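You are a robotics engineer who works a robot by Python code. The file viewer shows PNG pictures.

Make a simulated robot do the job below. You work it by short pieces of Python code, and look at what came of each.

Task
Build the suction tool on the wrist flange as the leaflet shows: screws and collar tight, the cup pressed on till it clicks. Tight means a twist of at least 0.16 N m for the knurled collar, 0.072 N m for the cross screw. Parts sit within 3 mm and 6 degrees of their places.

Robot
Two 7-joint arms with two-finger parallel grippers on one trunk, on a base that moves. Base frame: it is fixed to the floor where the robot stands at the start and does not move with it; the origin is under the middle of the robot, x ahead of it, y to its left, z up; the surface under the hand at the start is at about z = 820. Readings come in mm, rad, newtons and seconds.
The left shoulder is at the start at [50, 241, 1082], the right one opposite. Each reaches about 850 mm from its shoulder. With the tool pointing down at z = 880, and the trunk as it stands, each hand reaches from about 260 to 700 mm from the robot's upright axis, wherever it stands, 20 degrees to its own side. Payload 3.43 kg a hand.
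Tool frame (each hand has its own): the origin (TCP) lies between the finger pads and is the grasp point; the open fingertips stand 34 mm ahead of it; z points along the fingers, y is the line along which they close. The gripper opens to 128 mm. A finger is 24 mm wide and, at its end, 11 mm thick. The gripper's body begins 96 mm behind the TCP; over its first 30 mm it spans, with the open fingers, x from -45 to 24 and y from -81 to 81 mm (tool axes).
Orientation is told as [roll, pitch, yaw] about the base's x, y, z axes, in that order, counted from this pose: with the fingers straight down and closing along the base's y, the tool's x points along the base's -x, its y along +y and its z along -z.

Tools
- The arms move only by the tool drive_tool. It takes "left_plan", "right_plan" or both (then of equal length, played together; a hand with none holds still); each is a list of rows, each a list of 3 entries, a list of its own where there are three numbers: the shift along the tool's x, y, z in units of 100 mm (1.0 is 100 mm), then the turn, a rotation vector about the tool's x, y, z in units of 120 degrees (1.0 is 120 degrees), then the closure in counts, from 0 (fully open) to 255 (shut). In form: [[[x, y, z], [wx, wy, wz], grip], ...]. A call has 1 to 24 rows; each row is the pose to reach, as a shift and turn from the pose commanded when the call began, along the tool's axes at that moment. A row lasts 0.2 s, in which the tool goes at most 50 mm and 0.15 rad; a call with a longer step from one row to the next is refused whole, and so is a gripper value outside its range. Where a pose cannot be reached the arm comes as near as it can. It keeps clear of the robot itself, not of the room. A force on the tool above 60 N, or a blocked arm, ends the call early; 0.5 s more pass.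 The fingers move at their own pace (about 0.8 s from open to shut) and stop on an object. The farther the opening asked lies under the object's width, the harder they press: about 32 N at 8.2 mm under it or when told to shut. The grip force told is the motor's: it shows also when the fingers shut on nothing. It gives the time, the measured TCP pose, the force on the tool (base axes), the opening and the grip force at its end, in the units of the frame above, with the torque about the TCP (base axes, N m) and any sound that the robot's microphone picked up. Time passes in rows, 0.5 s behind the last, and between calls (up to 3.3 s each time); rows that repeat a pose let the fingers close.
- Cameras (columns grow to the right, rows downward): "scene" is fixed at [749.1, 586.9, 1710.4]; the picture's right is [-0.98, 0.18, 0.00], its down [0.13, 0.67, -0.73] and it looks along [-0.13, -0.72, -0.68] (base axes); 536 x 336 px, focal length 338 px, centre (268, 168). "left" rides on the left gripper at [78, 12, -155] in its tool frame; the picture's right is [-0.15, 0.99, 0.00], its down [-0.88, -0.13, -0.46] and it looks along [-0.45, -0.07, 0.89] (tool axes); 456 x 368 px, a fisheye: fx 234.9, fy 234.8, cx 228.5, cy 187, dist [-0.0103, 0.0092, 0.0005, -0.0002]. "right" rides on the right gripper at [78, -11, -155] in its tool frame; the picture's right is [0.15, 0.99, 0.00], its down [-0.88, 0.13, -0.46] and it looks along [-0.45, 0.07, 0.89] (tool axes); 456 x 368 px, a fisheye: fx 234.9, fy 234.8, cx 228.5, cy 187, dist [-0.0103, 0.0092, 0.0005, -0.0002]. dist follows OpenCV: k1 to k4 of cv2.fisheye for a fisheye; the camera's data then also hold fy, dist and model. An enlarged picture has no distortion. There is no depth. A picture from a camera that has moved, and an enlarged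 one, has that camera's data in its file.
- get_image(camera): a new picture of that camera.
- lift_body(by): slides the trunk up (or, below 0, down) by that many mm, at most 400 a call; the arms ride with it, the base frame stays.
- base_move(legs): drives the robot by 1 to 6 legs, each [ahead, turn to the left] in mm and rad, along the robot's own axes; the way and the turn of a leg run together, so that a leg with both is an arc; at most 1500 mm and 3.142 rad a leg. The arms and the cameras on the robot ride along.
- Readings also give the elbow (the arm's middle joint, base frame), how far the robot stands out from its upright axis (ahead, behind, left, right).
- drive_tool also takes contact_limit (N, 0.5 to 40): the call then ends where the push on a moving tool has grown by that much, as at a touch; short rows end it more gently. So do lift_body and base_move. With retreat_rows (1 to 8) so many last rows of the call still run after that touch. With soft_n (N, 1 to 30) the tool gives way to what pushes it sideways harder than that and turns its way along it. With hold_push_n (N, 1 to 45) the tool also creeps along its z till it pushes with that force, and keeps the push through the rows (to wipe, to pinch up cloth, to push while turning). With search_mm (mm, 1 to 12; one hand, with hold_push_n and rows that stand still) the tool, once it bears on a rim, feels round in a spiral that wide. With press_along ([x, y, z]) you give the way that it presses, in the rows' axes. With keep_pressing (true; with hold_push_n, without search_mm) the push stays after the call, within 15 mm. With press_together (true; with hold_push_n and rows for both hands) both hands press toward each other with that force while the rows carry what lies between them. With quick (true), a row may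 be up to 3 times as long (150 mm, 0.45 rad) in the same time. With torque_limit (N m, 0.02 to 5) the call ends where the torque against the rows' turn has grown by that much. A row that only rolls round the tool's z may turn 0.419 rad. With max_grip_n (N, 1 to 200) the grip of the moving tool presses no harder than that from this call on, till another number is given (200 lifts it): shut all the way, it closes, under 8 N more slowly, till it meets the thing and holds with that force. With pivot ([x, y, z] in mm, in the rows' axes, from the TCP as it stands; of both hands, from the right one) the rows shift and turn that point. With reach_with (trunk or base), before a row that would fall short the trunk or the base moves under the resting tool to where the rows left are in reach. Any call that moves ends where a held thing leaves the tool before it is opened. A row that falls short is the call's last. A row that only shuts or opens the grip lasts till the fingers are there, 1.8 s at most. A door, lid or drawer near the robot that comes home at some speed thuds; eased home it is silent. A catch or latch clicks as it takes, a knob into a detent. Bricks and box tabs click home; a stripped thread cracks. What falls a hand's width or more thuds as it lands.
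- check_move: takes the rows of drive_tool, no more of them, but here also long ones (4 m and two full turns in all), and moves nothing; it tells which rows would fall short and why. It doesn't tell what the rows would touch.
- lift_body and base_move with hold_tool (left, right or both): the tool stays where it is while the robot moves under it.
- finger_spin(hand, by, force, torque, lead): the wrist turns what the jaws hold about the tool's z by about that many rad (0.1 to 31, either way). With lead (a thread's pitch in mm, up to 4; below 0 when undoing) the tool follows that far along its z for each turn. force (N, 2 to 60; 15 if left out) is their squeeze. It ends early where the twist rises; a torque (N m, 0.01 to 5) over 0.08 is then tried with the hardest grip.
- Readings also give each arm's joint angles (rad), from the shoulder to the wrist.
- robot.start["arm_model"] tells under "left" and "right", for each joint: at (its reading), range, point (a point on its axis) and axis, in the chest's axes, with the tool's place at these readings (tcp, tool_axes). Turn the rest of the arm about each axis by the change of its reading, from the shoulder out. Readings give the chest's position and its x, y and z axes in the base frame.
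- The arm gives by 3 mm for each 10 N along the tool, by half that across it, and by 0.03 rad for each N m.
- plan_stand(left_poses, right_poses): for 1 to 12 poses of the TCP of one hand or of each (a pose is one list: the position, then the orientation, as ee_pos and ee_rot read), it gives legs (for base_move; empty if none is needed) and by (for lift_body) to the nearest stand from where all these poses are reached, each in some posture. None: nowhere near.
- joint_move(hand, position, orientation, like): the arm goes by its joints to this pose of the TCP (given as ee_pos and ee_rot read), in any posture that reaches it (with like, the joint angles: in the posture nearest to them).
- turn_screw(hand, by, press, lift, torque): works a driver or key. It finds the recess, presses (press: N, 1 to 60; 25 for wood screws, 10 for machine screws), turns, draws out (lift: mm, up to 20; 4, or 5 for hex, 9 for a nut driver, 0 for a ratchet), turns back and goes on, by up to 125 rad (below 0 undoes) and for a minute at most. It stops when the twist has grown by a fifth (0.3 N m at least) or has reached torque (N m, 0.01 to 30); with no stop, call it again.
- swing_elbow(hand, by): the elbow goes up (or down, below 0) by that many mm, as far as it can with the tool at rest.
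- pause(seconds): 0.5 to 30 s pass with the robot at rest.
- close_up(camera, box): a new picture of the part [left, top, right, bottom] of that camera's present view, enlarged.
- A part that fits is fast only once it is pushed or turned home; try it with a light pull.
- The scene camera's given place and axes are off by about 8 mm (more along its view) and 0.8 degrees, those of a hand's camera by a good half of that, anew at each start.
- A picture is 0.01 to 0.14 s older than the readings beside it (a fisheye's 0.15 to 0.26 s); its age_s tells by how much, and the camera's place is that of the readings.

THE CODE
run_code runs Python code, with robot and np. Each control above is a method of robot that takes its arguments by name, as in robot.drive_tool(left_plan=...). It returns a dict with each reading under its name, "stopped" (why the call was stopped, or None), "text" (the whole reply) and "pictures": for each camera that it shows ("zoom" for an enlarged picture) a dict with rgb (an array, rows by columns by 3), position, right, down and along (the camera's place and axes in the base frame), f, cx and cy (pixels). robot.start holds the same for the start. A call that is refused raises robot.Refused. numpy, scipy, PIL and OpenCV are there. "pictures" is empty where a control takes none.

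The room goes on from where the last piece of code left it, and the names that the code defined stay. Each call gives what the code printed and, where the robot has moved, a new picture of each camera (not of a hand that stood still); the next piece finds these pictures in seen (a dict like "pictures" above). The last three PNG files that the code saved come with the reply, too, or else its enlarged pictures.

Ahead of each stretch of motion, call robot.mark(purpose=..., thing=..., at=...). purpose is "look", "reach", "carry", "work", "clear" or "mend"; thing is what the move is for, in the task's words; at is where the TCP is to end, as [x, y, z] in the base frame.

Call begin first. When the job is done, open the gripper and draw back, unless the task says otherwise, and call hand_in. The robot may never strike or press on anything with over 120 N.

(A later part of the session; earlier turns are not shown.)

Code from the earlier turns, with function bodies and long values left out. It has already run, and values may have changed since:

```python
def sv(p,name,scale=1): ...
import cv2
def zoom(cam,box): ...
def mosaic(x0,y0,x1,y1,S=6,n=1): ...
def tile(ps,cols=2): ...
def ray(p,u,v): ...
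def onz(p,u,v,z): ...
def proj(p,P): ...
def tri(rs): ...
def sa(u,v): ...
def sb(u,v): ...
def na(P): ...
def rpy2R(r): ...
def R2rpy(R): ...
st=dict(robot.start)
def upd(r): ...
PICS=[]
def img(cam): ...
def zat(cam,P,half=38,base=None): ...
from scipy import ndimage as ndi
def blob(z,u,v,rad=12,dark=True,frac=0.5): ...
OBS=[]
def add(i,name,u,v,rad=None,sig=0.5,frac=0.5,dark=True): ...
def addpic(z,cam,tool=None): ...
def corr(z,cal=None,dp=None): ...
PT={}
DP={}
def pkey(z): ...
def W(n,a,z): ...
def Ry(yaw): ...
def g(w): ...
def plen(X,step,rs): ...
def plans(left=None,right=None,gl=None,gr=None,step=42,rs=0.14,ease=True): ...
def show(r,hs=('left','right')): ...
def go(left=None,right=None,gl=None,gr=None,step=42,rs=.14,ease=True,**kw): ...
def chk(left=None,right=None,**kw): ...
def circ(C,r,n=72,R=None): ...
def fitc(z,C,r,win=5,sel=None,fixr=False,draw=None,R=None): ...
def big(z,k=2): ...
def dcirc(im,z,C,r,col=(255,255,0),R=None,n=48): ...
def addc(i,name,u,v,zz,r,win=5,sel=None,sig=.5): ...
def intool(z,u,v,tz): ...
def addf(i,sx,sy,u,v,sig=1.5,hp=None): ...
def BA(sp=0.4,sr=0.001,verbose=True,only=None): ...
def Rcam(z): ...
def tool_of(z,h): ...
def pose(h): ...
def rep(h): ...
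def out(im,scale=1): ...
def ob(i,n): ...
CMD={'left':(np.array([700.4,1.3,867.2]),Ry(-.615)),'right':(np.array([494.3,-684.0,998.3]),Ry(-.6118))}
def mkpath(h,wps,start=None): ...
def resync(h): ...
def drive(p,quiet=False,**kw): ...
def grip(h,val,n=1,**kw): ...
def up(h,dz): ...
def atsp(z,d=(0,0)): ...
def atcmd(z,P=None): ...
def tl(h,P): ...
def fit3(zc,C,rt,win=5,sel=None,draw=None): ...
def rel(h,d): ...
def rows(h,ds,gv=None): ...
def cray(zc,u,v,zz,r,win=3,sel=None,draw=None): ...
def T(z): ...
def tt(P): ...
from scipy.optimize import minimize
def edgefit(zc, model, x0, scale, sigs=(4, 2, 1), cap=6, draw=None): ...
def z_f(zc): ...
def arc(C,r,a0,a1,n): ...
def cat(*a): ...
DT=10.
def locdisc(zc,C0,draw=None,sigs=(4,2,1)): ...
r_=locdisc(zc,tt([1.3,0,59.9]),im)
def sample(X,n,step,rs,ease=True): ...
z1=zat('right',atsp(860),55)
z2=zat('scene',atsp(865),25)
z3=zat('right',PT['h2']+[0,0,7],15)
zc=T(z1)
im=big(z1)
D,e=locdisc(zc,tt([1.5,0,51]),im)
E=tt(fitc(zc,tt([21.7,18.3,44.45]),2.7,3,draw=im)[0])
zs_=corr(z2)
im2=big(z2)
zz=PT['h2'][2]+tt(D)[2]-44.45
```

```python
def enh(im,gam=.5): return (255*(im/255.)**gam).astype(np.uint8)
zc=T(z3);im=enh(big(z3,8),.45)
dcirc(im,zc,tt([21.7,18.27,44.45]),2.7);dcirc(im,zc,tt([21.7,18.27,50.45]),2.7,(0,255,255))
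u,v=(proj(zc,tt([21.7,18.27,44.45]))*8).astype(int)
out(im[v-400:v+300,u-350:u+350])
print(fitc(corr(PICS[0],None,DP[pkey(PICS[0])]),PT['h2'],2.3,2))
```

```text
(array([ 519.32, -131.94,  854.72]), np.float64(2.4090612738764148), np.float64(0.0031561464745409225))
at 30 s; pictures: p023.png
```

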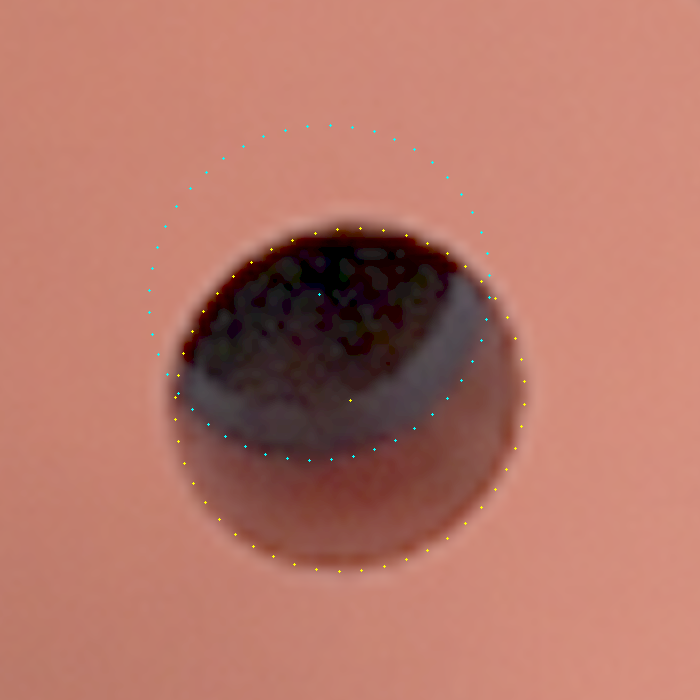

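```python
drive(rows('right',[[.55,-.2,-.4]]),quiet=True)
robot.mark(purpose='clear',thing='red housing',at=up('right',50).tolist())
grip('right',g(34),quiet=True)
z3=zat('right',PT['h2']+[0,0,7],15);z2=zat('scene',atsp(865),25)
zc=T(z3);im=enh(big(z3,8),.45);u,v=(proj(zc,tt([21.7,18.27,44.45]))*8).astype(int);im=im[v-400:v+300,u-350:u+350]
print('ear from scene',fitc(corr(z2),PT['h2']+[0,0,6],2.7,4),PT['h2'])
go(right=[(up('right',48),None)],step=25,quiet=True,ease=False)
YS=-0.62-np.pi/2
robot.mark(purpose='reach',thing='first cross screw',at=(PT['s2']+[0,0,31]).tolist())
go(right=[(W(505,110,965),Ry(-1.75)),(W(509,35,945),Ry(YS)),(PT['s2']+[0,-1,75],None),(PT['s2']+[0,-1,46],None)],gr=g(20),step=35)
z1=zat('right',(PT['s2']*2+PT['s1'])/3,45);z4=zat('scene',PT['s2']+[0,0,5],25);z5=zat('scene',atsp(875),25)
print(z1['id'],z4['id'],z5['id'])
out(tile([im,big(z1)]));out(tile([big(z4),big(z5)],1))
```

```text
ear from scene (array([ 519.28, -131.55,  860.72]), np.float64(2.6690880099201792), np.float64(0.008845253632897381)) [ 519.25 -132.    854.72]
t 34.2 stopped None
right [ 428.  -277.3  886.8] rot [0.001, -0.004, -2.192] F [-0.5, -0.3, 0.0] T [0.01, 0.01, 0.0] w 20.0 gf 0.2 q [1.864, 0.716, -2.115, 2.201, -1.59, 1.166, 0.218] elb [304.5, -522.9, 1242.9]
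  | right joints allow a turn about the tool's z of: [2.793, -3.142]
  | robot x, y, heading: [135.6, -31.0, -0.256]
  | chest position: [135.3, -30.7, 1179.9]
  cmd right_plan [ 427.91 -278.43  885.47] [    0.      0.  -2190.8]
67 68 69
at 34 s; pictures: scene, right, p024.png, p025.png
```

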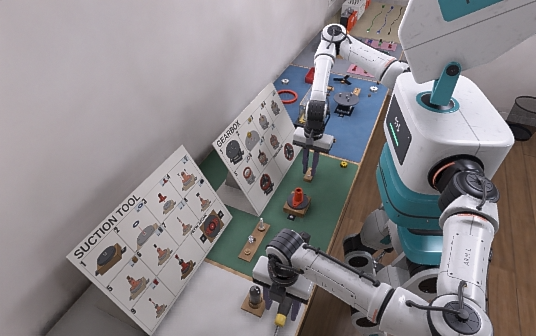

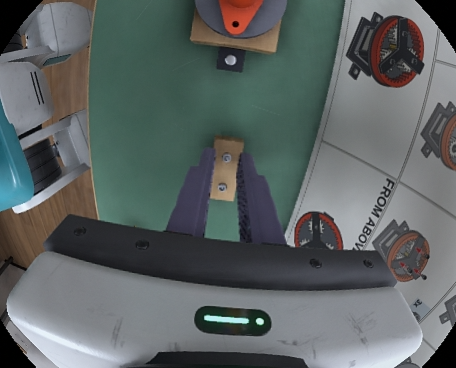

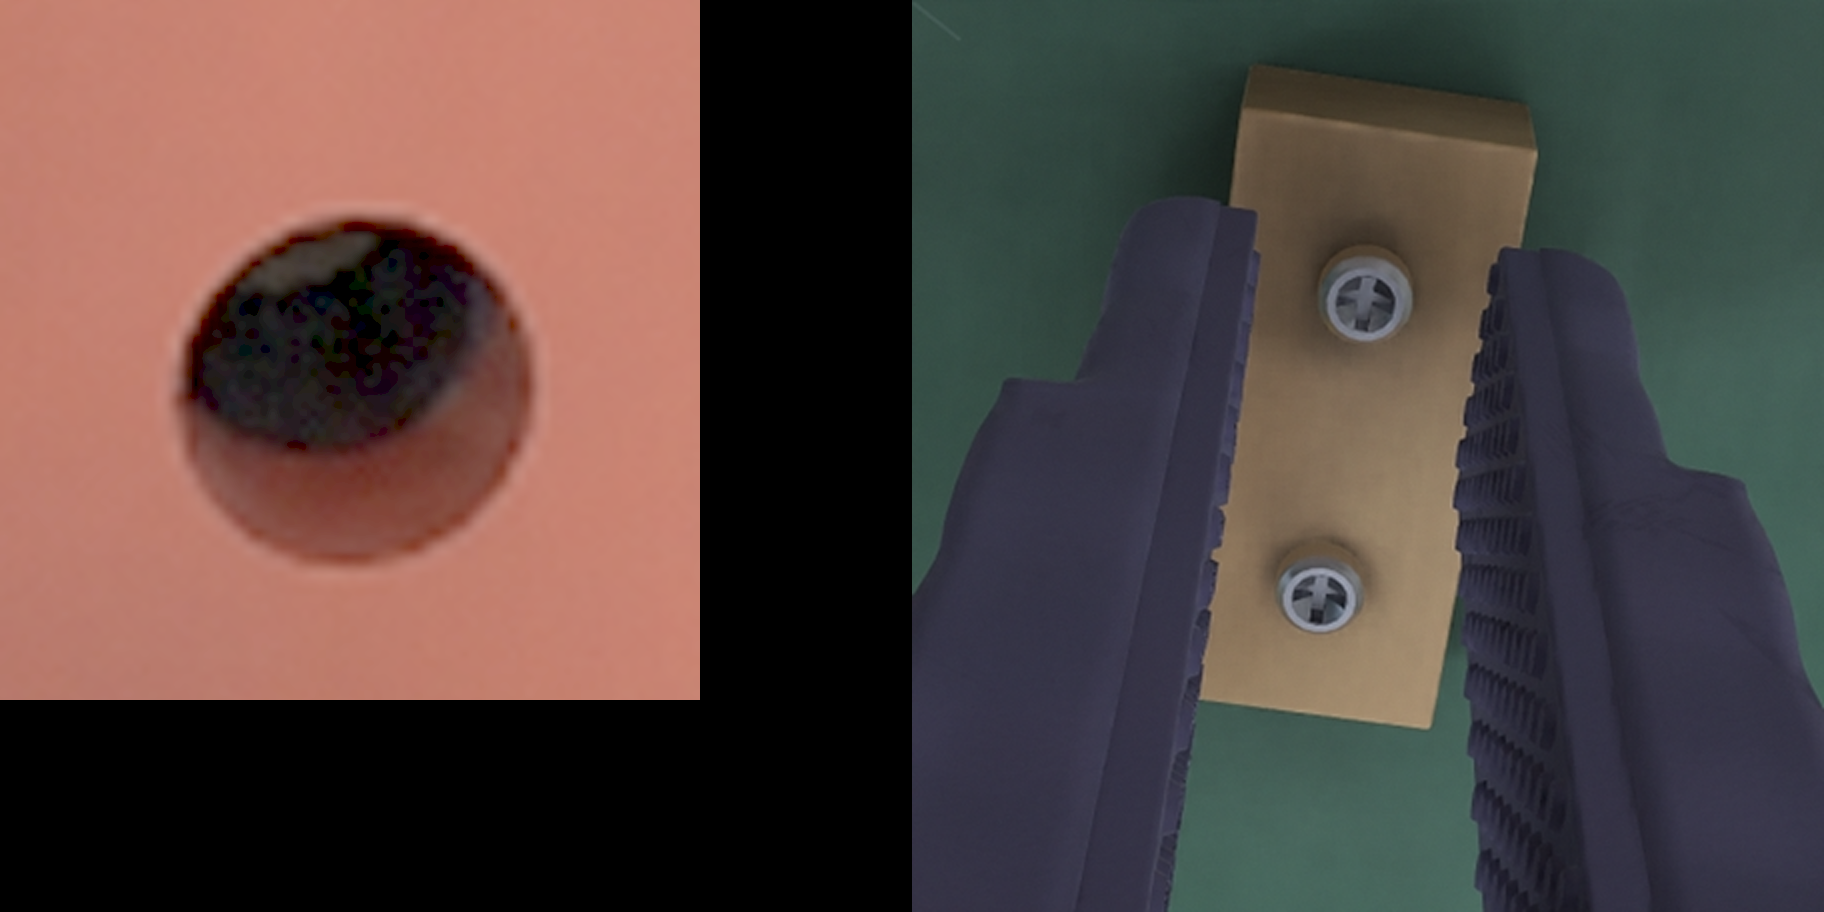

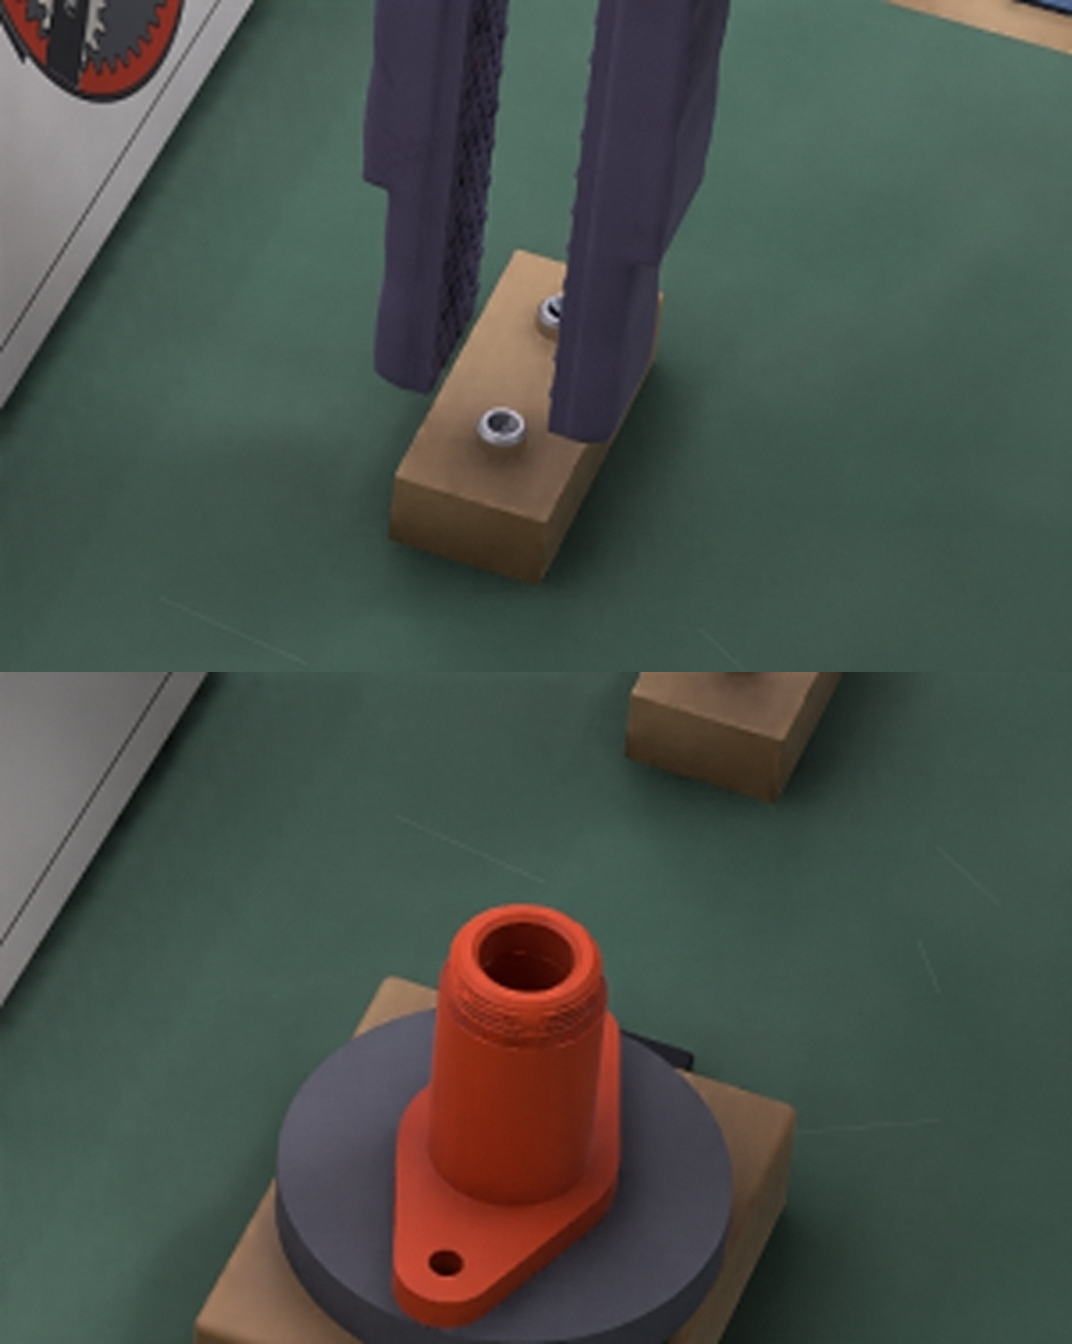

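```python
zc=T(PICS[67]);im=big(PICS[67])
a2=fitc(zc,onz(zc,(1365-912)/2,304/2,-46),3.1,2,draw=im);a1=fitc(zc,onz(zc,(1319-912)/2,599/2,-46),3.1,2,draw=im);print(a1,a2)
k=np.linalg.norm(PT['s1']-PT['s2'])/np.linalg.norm(a1[0]-a2[0]);o=zc['position'];s2t=o+(a2[0]-o)*k;s1t=o+(a1[0]-o)*k;print(k,tt(s2t),tt(s1t))
# block corners
add(1,'b1',765,333);add(1,'b2',814,277);add(14,'b1',742,308);add(14,'b2',776,243);add(68,'b1',395/2,474/2);add(68,'b2',547/2,521/2);add(47,'b1',854,250);add(47,'b2',822,160)
def trin(n): return tri([ray(corr(PICS[o[0]],None,DP.get(pkey(PICS[o[0]]))),o[2],o[3]) for o in OBS if o[1]==n])
b1,b2=trin('b1'),trin('b2');print(b1,b2,np.linalg.norm(b1[0]-b2[0]),PT['s2'])
z6=zat('right',PT['h1']+[0,0,6],25);out(tile([im,enh(big(z6),.6)]))
```

```text
(array([ 32.26,   0.5 , -46.  ]), np.float64(2.8693943754249016), np.float64(0.23179285462120425)) (array([ -0.12,   0.43, -46.  ]), np.float64(2.8839984551136597), np.float64(0.23564594223752494))
0.9916953371642597 [ 0.77  0.34 44.27] [-31.35   0.41  44.27]
(array([ 448.42, -272.53,  836.05]), array([0.25, 0.07, 0.31, 0.51])) (array([ 426.01, -256.45,  835.92]), array([0.44, 0.41, 0.26, 0.39])) 27.586927650673783 [ 427.91 -277.43  839.47]
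at 34 s; pictures: p026.png
```

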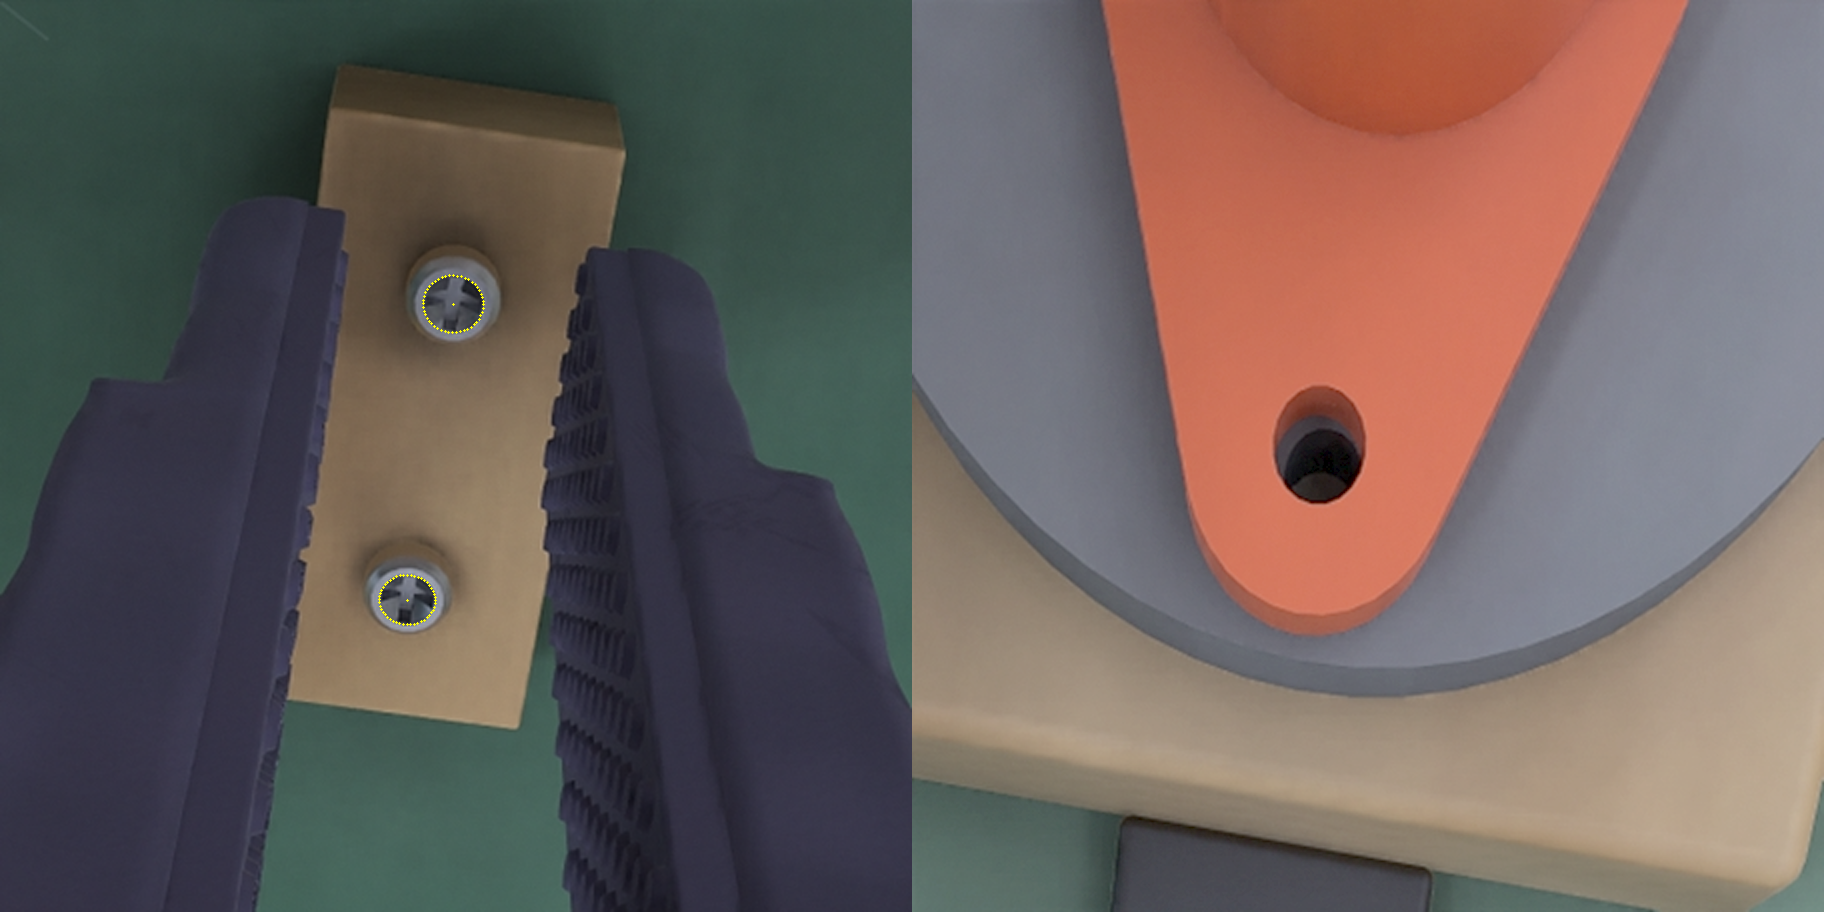

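```python
dx,dy=3.4,.35
drive(rows('right',[[dx*.7,dy,4.5],[dx,dy,9],[dx,dy,12]]+[[dx,dy,z_] for z_ in np.arange(13,17.6,.5)]+[[dx,dy,16.9]]),contact_limit=2,retreat_rows=1)
z1=zat('right',(PT['s2']*2+PT['s1'])/3,45);z4=zat('scene',PT['s2']+[0,0,5],20)
zc=T(z1);im=big(z1)
a2=fitc(zc,tt([-3,0,30.5]),2.86,4,draw=im);a1=fitc(zc,tt([-35,0,30.5]),2.86,4,draw=im);print(a1,a2)
k=32.05/np.linalg.norm(a1[0]-a2[0]);o=zc['position'];s2t=o+(a2[0]-o)*k;print(k,tt(s2t))
out(tile([im,big(z4)]))
```

```text
t 37.7 stopped None
right [ 429.3 -273.6  870.6] rot [-0.001, -0.004, -2.19] F [0.7, 0.5, 0.0] T [0.04, -0.05, 0.0] w 20.0 gf 0.0 q [1.822, 0.693, -2.128, 2.182, -1.634, 1.141, 0.237] elb [309.3, -520.5, 1233.6]
  | right joints allow a turn about the tool's z of: [2.793, -3.142]
  | a touch in row 13; it went on from row 14
  | robot x, y, heading: [135.6, -31.0, -0.256]
  | chest position: [135.3, -30.7, 1179.9]
  cmd right_plan [ 430.17 -275.86  868.57] [    0.      0.  -2190.8]
(array([ 35.31,   0.29, -30.5 ]), np.float64(2.333611932886079), np.float64(1.4699812512137385)) (array([  3.77,   0.06, -30.5 ]), np.float64(3.252586229636068), np.float64(0.5146396853134565))
1.0163742563213045 [-5.1   0.21 33.65]
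at 38 s; pictures: scene, right, p027.png
```

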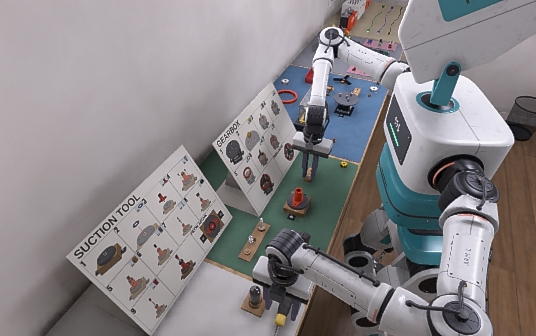

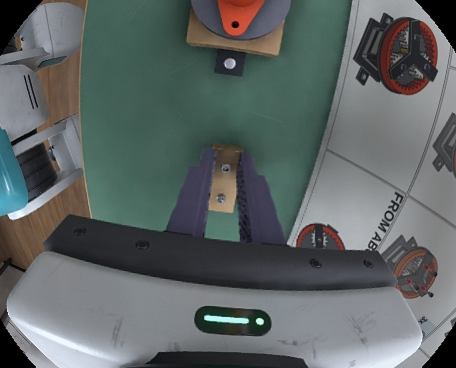

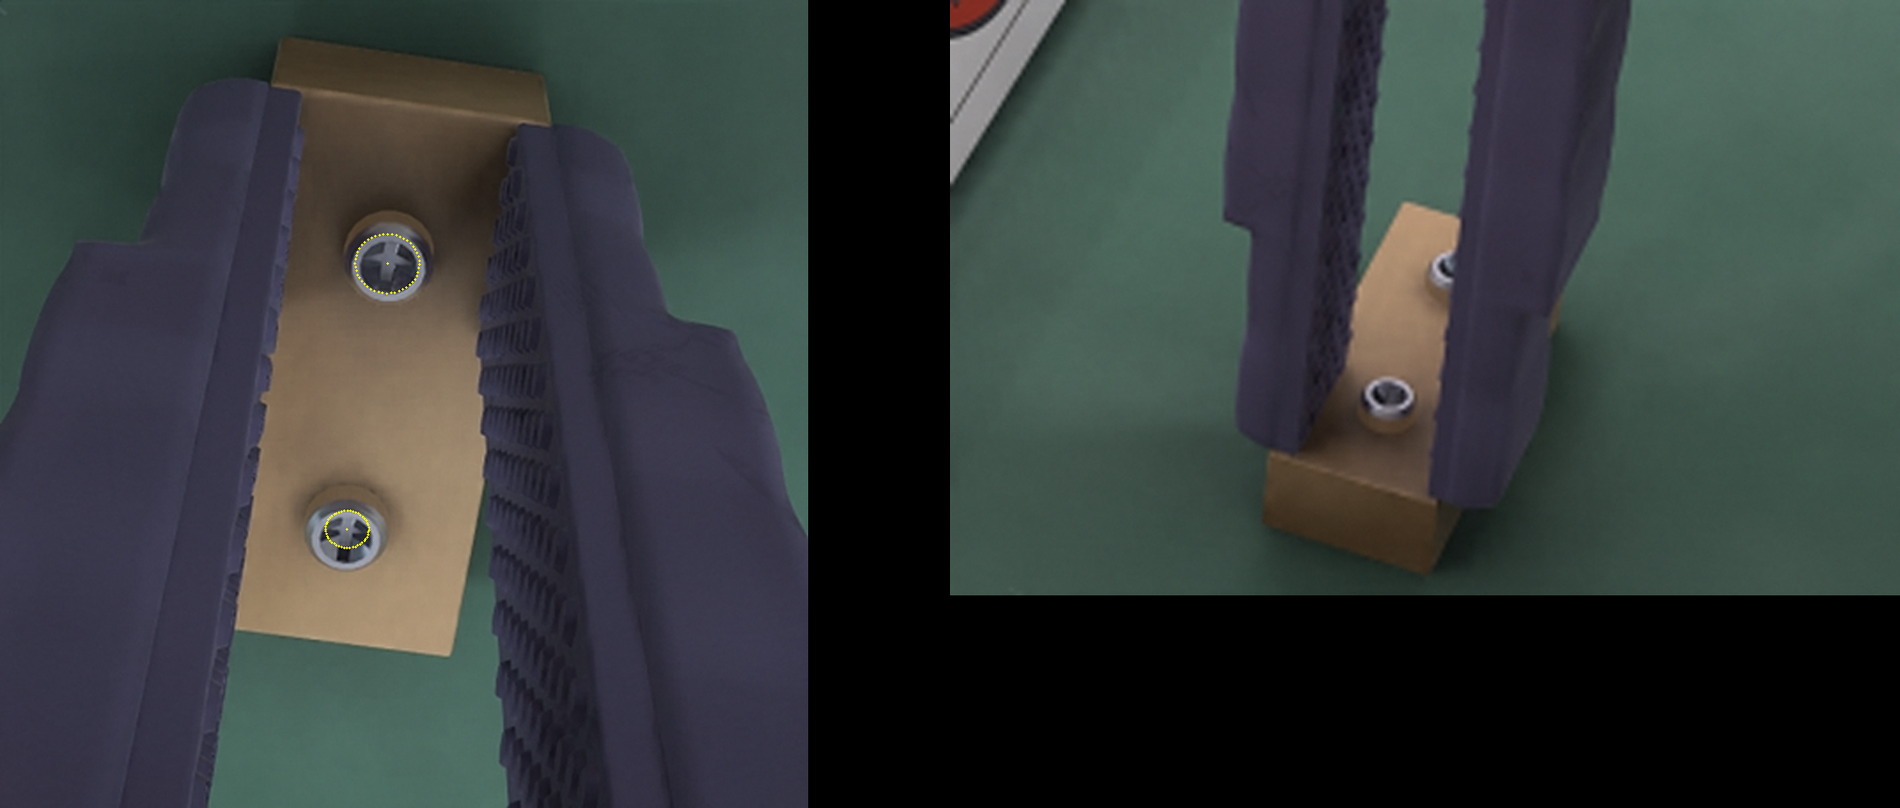

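```python
ZS=CMD['right'][0].copy()
grip('right',255,max_grip_n=15)
def forhole(Hh,xy,z): return np.r_[(Hh-CMD['right'][1]@np.array([xy[0],xy[1],0]))[:2],z]
if 6<st['right_gripper_width']<11:
    robot.mark(purpose='carry',thing='first cross screw',at=forhole(PT['h2'],(-4,0),900).tolist())
    go(right=[(up('right',18),None)],step=9,ease=False,quiet=True)
    tgt=forhole(PT['h2'],(-4.2,0.1),914)+[0,-1,0]
    go(right=[(W(508,60,935),None),(W(503,120,966),None),(W(501,185,966),None),(np.r_[tgt[:2],955],None),(tgt,None)],step=30)
    z1=zat('right',atsp(865),55);z3=zat('right',PT['h2']+[0,0,15],22);z2=zat('scene',PT['h2']+[0,0,15],18);print(z1['id'],z3['id'],z2['id'])
    zc=T(z1);im=big(z1);D,e=locdisc(zc,tt([-31.2,0,61]),im);print('disc',tt(D),e)
    out(tile([im,big(z3)]));out(z2,2)
```

```text
t 39.1 stopped None
right [ 429.4 -273.8  870.6] rot [0.001, -0.004, -2.19] F [0.0, 0.3, 0.1] T [0.0, -0.01, -0.02] w 8.0 gf 22.7 q [1.822, 0.693, -2.128, 2.183, -1.635, 1.143, 0.239] elb [309.3, -520.5, 1233.6]
  | right joints allow a turn about the tool's z of: [2.793, -3.142]
  | robot x, y, heading: [135.6, -31.0, -0.256]
  | chest position: [135.3, -30.7, 1179.9]
  cmd right_plan [ 430.17 -275.86  868.57] [    0.      0.  -2190.8]
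t 42.4 stopped None
right [ 520.1 -129.3  915.4] rot [0.0, 0.0, -2.19] F [0.3, -0.2, 0.0] T [0.01, 0.01, -0.02] w 8.0 gf 22.2 q [1.815, 0.173, -1.934, 1.731, -1.372, 1.225, 0.269] elb [402.8, -385.9, 1252.9]
  | right joints allow a turn about the tool's z of: [3.142, -3.142]
  | robot x, y, heading: [135.6, -31.0, -0.256]
  | chest position: [135.3, -30.8, 1180.0]
  cmd right_plan [ 521.61 -129.53  914.  ] [    0.      0.  -2190.8]
73 74 75
disc [-31.07   1.92  59.18] 2.0194291440754446
at 42 s; pictures: scene, right, p028.png, p029.png
```

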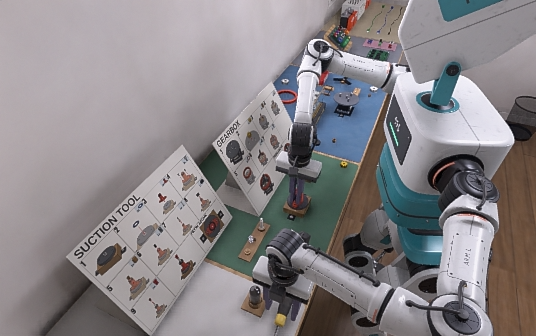

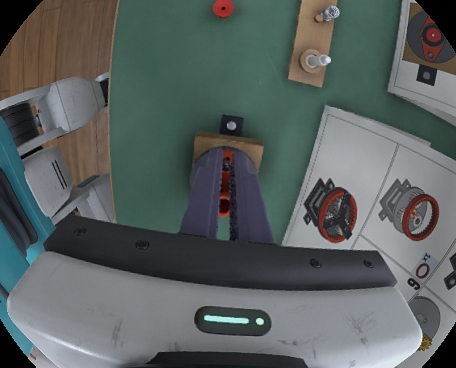

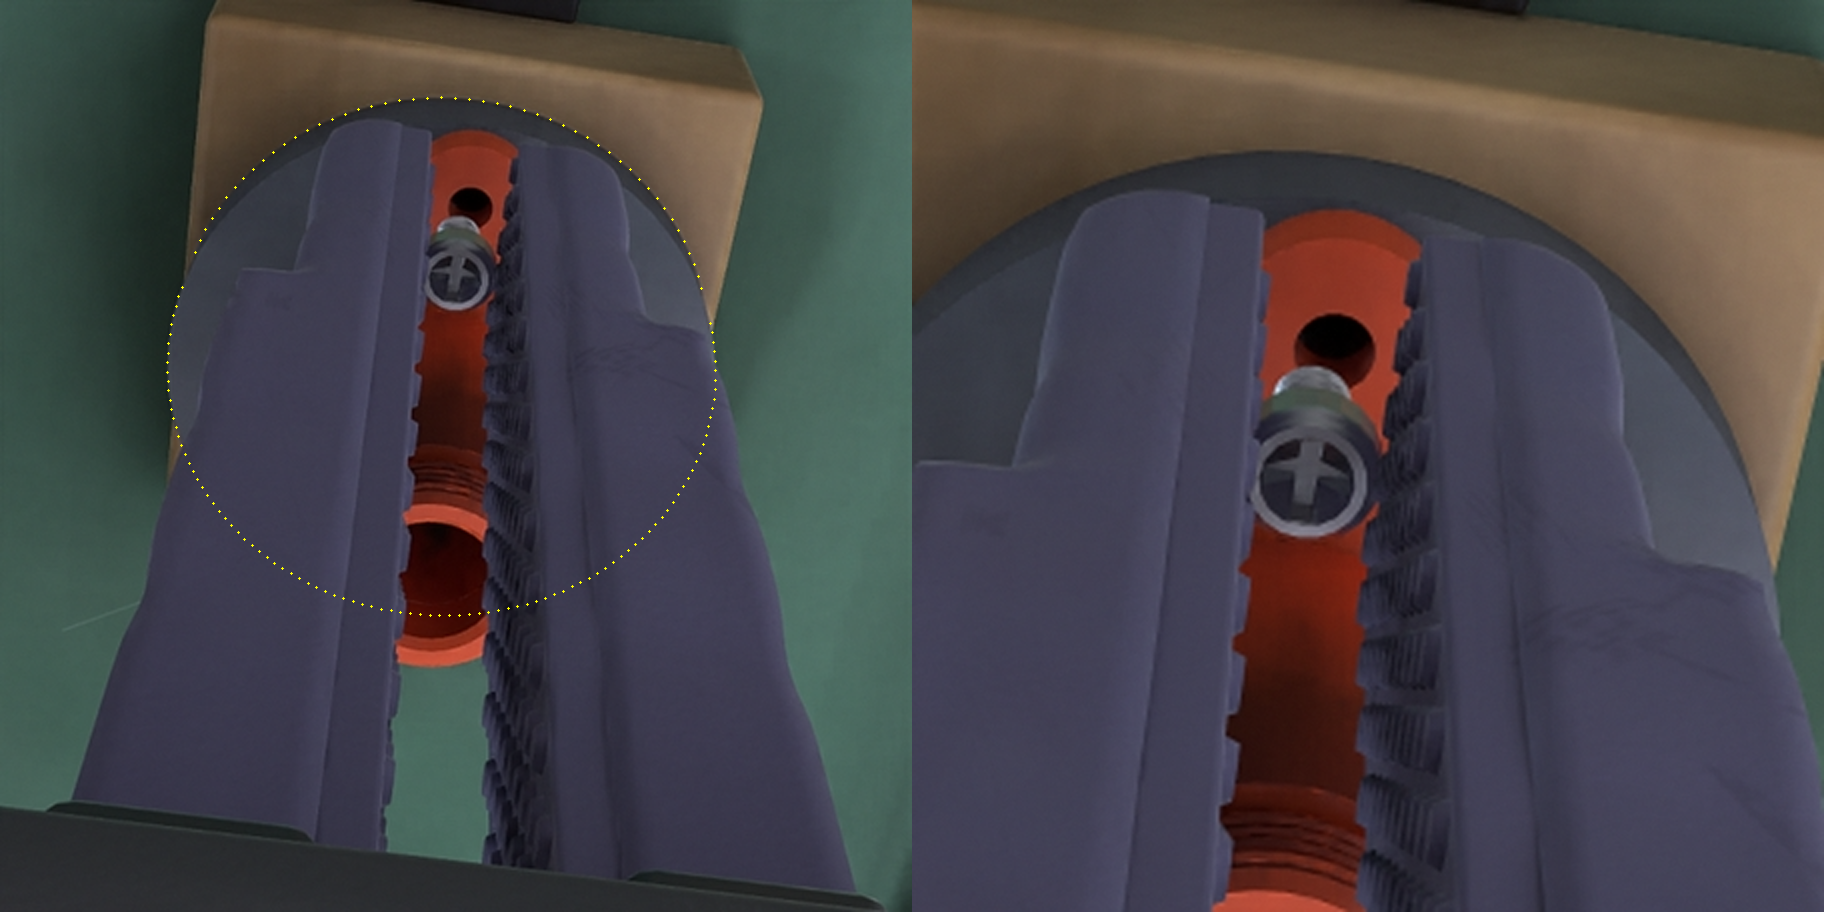

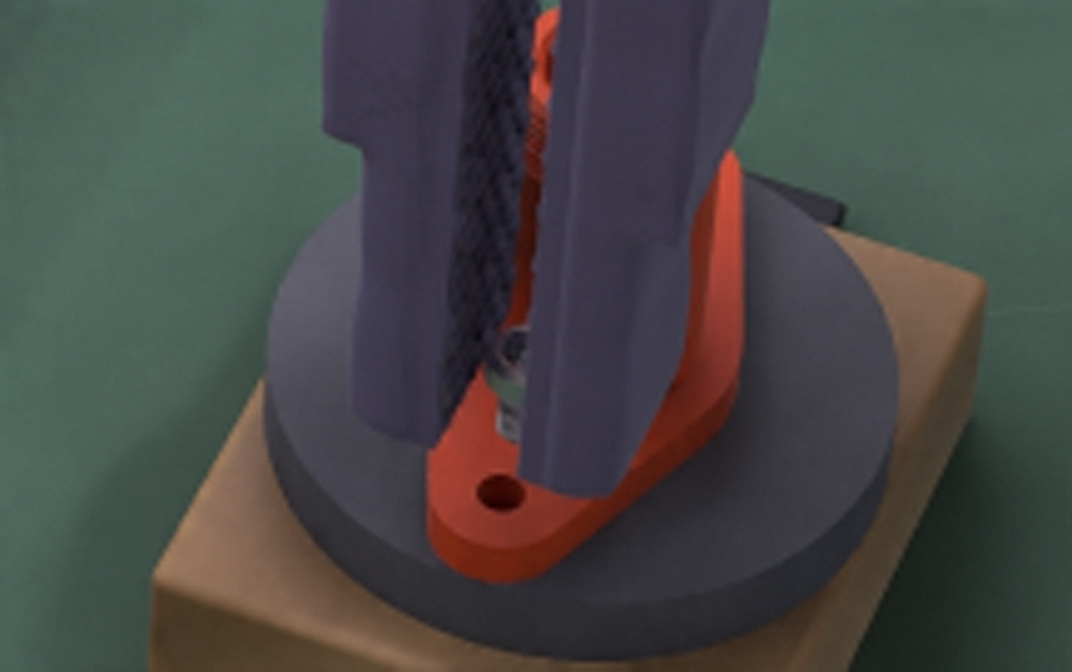

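```python
zc=T(PICS[74]);im=enh(big(PICS[74],4),.7)
hd=fitc(zc,onz(zc,(1310-912)/2,482/2,-29.8),3.5,2,sel=[(20,160),(200,340)],draw=im);print('head',tt(hd[0]),hd[1:])
for zh in(53.2,54.5):
    ho=fitc(zc,onz(zc,(1335-912)/2,351/2,-zh),2.7,2,sel=[(170,50)],draw=im);print('hole',tt(ho[0]),ho[1:])
for L_ in(9.5,):
    tp=fitc(zc,hd[0]-[0,0,4.5+L_],2.3,3,sel=[(215,335)],fixr=True,draw=im);print('tip',tt(tp[0]),tp[1:])
dcirc(im,zc,hd[0]-[0,0,4.5],4.25,(0,255,255))
zs_=corr(PICS[75]);im2=enh(big(PICS[75],5),.7)
Pw=PT['h2']+[0,0.35,6]+CMD['right'][1]@(tt(hd[0])-tt(ho[0]))
dcirc(im2,zs_,Pw,3.5);dcirc(im2,zs_,Pw-[0,0,14.5],2.3)
out(tile([im[500:1200,500:1200],im2[700:1400,900:1600]]))
```

```text
head [-3.4   0.06 29.8 ] (np.float64(3.657926771311267), np.float64(0.12491786637540134))
hole [-3.66  1.66 53.2 ] (np.float64(2.7241185478722643), np.float64(0.05294737326321208))
hole [-4.15  1.73 54.5 ] (np.float64(2.743322110191633), np.float64(0.017249246982515974))
tip [-3.48  0.19 43.8 ] (2.3, np.float64(0.2680677483757117))
at 42 s; pictures: p030.png
```

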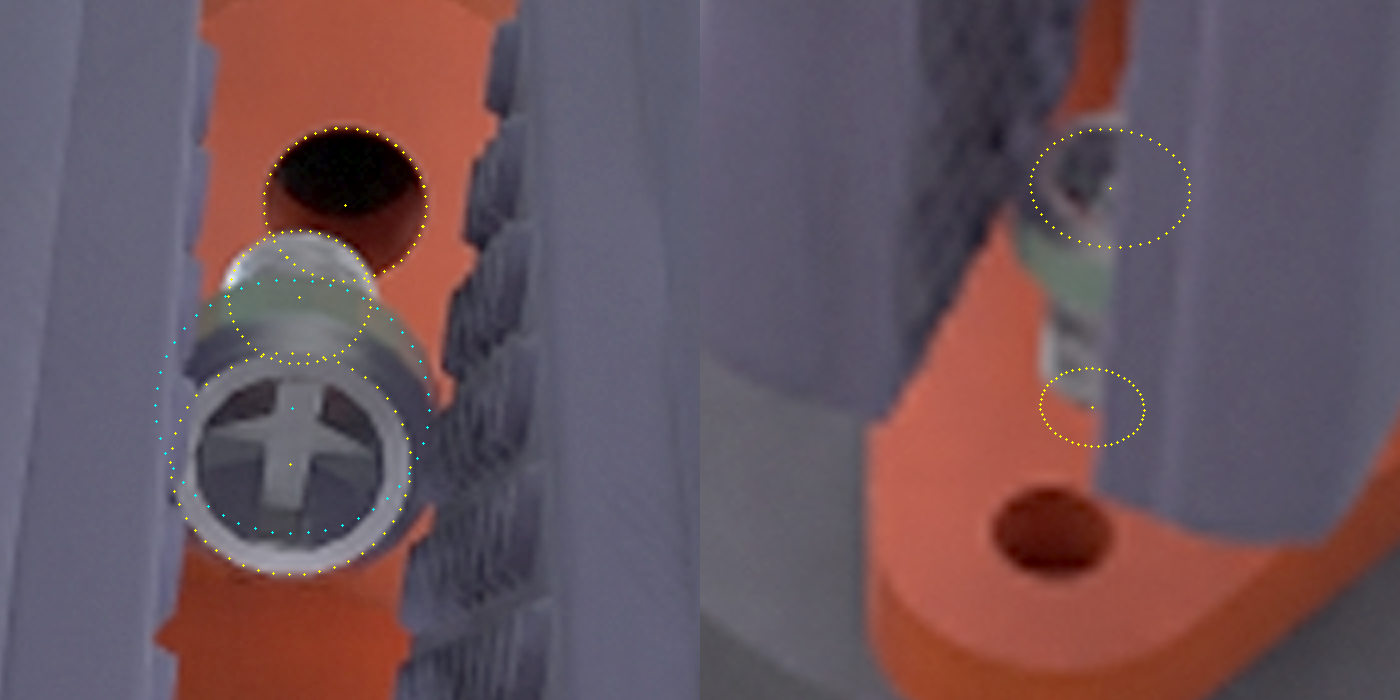

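```python
go(right=[(rel('right',[-.6,1.55,8.8]),None)],step=5)
def lookscrew(Hh,zh):
    z3=zat('right',Hh+[0,0,12],22);z2=zat('scene',Hh+[0,0,12],18)
    zc=T(z3);im=enh(big(z3,4),.7);zs_=corr(z2);im2=enh(big(z2,5),.7)
    return z3,zc,im,zs_,im2
z3,zc,im,zs_,im2=lookscrew(PT['h2'],45.7)
dcirc(im,zc,tt([-3.45,.15,45.7]),2.72,(0,255,255),n=24)
dcirc(im2,zs_,PT['h2']+[0,.35,6+15.9],3.6,n=24);dcirc(im2,zs_,PT['h2']+[0,.35,6+2.5],2.3,n=16)
out(tile([im[500:1200,550:1250],im2[450:1150,1000:1700]]))
z1=zat('right',atsp(865),55);print('disc',tt(locdisc(T(z1),tt([-30.8,0.3,51]))[0]))
```

```text
t 43.3 stopped None
right [ 521.3 -128.1  907.9] rot [0.002, 0.0, -2.191] F [0.1, -0.2, 1.2] T [0.0, -0.02, 0.0] w 8.0 gf 22.5 q [1.799, 0.168, -1.944, 1.721, -1.386, 1.215, 0.267] elb [405.2, -388.8, 1243.4]
  | right joints allow a turn about the tool's z of: [3.142, -3.142]
  | robot x, y, heading: [135.6, -31.0, -0.256]
  | chest position: [135.3, -30.7, 1180.0]
  cmd right_plan [ 522.52 -130.91  905.2 ] [    0.      0.  -2190.8]
disc [-30.33   0.72  50.81]
at 43 s; pictures: scene, right, p031.png
```

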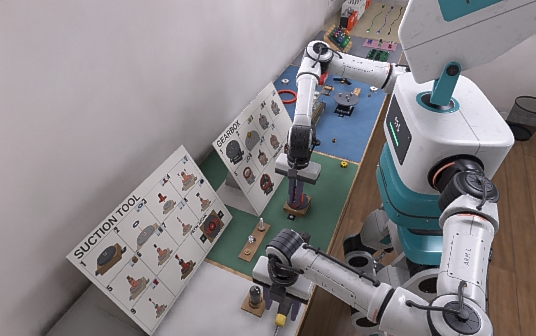

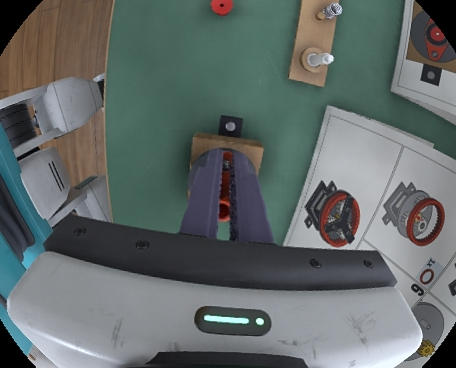

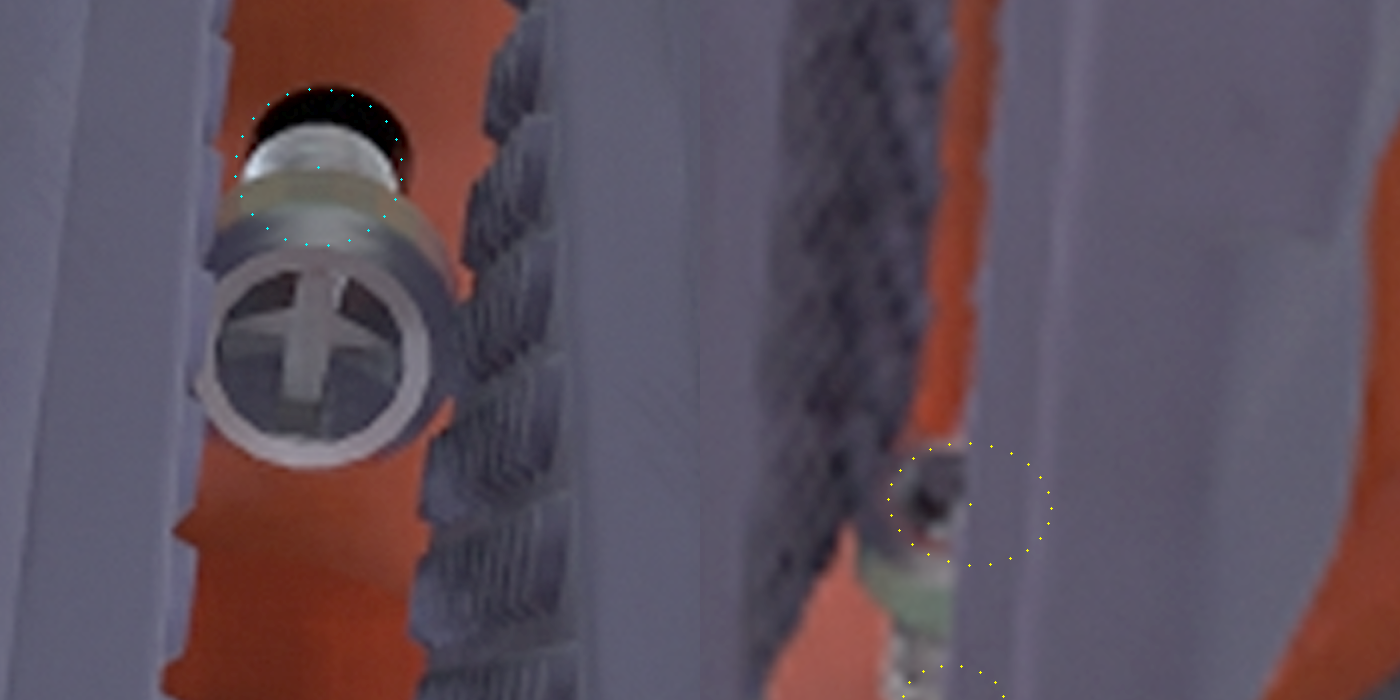

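```python
drive(rows('right',[[.05,.35,z_] for z_ in (.6,1.8,3,4.2,5.4,6.6,7.5,8.2,8.9,9.5,10.1)]),contact_limit=2.5)
z3,zc,im,zs_,im2=lookscrew(PT['h2'],45.7)
out(tile([im[500:1300,500:1300],im2[500:1300,950:1750]]))
z1=zat('right',atsp(865),55);print('disc',tt(locdisc(T(z1),tt([-30.5,0.3,42]))[0]))
```

```text
t 46.2 stopped stopped in row 11 (right hand): the force on the tool changed by as much as was asked; the commanded pose now lies on the row's line, as far along as the tool got
right [ 520.1 -129.   897.7] rot [0.0, 0.0, -2.19] F [-0.8, 0.3, 0.2] T [-0.02, 0.0, 0.02] w 8.0 gf 22.4 q [1.785, 0.168, -1.955, 1.721, -1.401, 1.201, 0.271] elb [403.2, -386.9, 1242.7]
  | right joints allow a turn about the tool's z of: [2.793, -3.142]
  | robot x, y, heading: [135.6, -31.0, -0.256]
  | chest position: [135.3, -30.7, 1180.0]
  | stopped in row 11 (right hand): the force on the tool changed by as much as was asked; the commanded pose now lies on the row's line, as far along as the tool got
  cmd right_plan [ 519.77 -129.82  897.96] [   -0.31    -0.33 -2190.77]
disc [-29.62   0.05  41.89]
at 46 s; pictures: scene, right, p032.png
```

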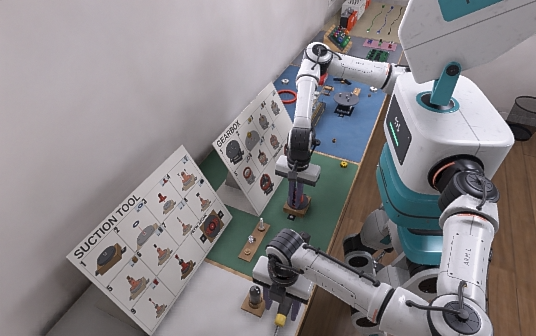

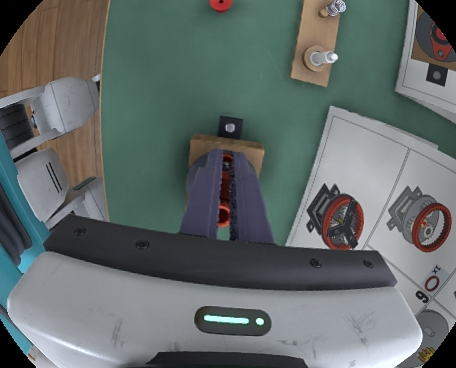

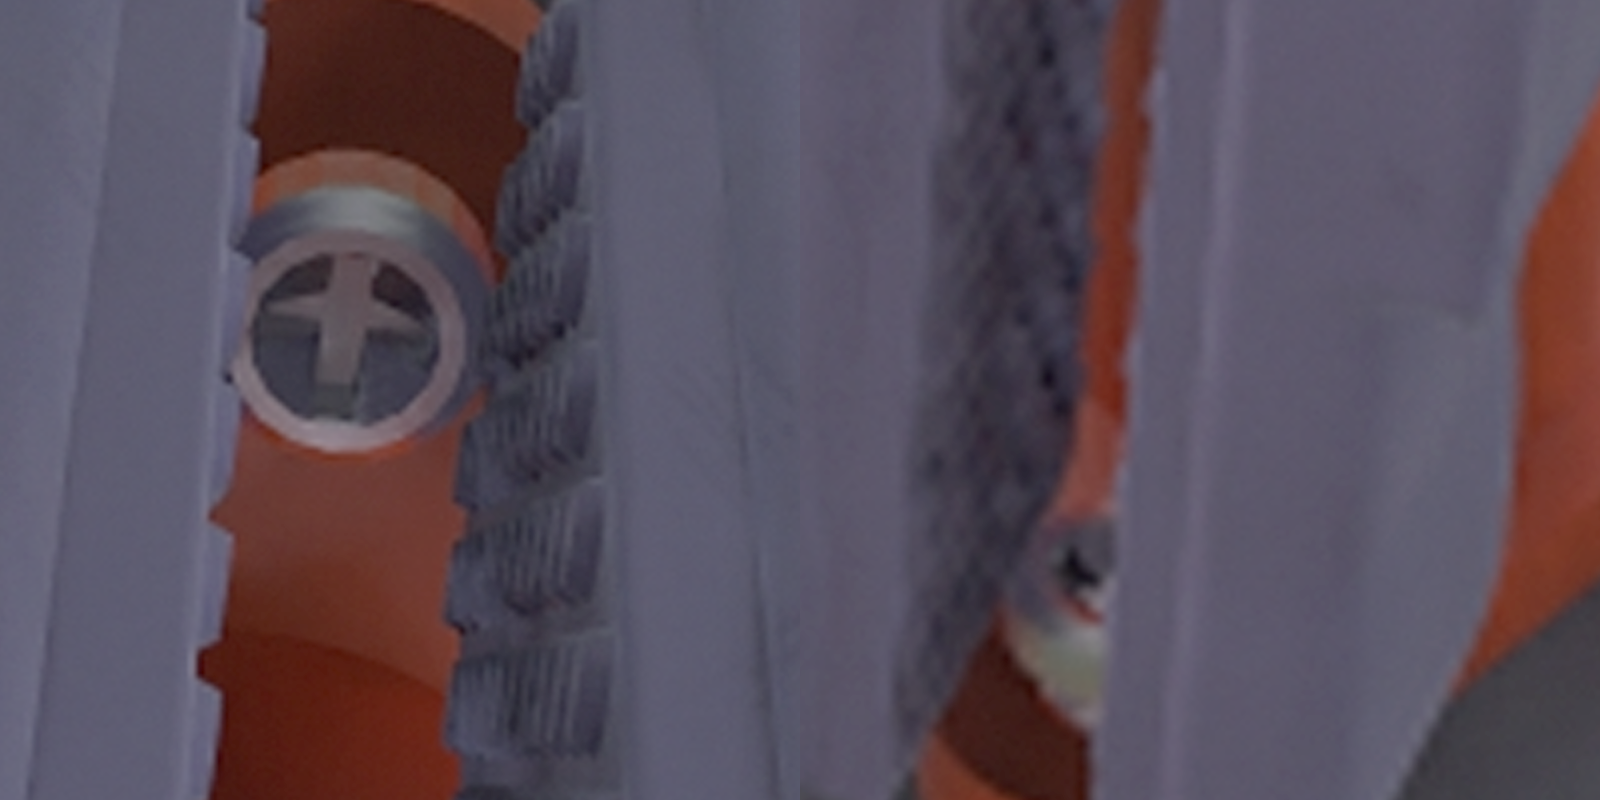

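```python
robot.mark(purpose='clear',thing='first cross screw',at=up('right',50).tolist())
grip('right',g(19),quiet=True)
za=zat('scene',PT['h2']+[0,0,12],18);zb=zat('right',PT['h2']+[0,0,12],30);print(za['id'],zb['id'])
go(right=[(up('right',50),None)],step=25,quiet=True,ease=False)
tgt=forhole(PT['s1'],(3,0),877)
robot.mark(purpose='reach',thing='second cross screw',at=[tgt[0],tgt[1],870.5])
go(right=[(W(502,150,955),None),(W(508,30,940),None),(np.r_[tgt[:2],905],Ry(YS)),(tgt,None)],step=35)
z1=zat('right',(PT['s2']+PT['s1']*2)/3,45);z5=zat('scene',PT['h2']+[0,0,12],18);print(z1['id'],z5['id'])
out(tile([big(zb),big(z1)]));out(tile([za,z5]),1.7)
```

```text
82 83
t 50.3 stopped None
right [ 409.2 -305.9  876.6] rot [0.0, 0.0, -2.19] F [0.6, -0.6, -0.5] T [0.03, -0.01, 0.03] w 19.0 gf 0.1 q [1.852, 0.846, -2.149, 2.26, -1.658, 1.173, 0.166] elb [268.4, -543.3, 1229.4]
  | right joints allow a turn about the tool's z of: [2.793, -3.142]
  | robot x, y, heading: [135.6, -31.0, -0.256]
  | chest position: [135.4, -31.8, 1181.0]
  cmd right_plan [ 407.51 -306.01  877.  ] [    0.      0.  -2190.8]
84 85
at 50 s; pictures: scene, right, p033.png, p034.png
```

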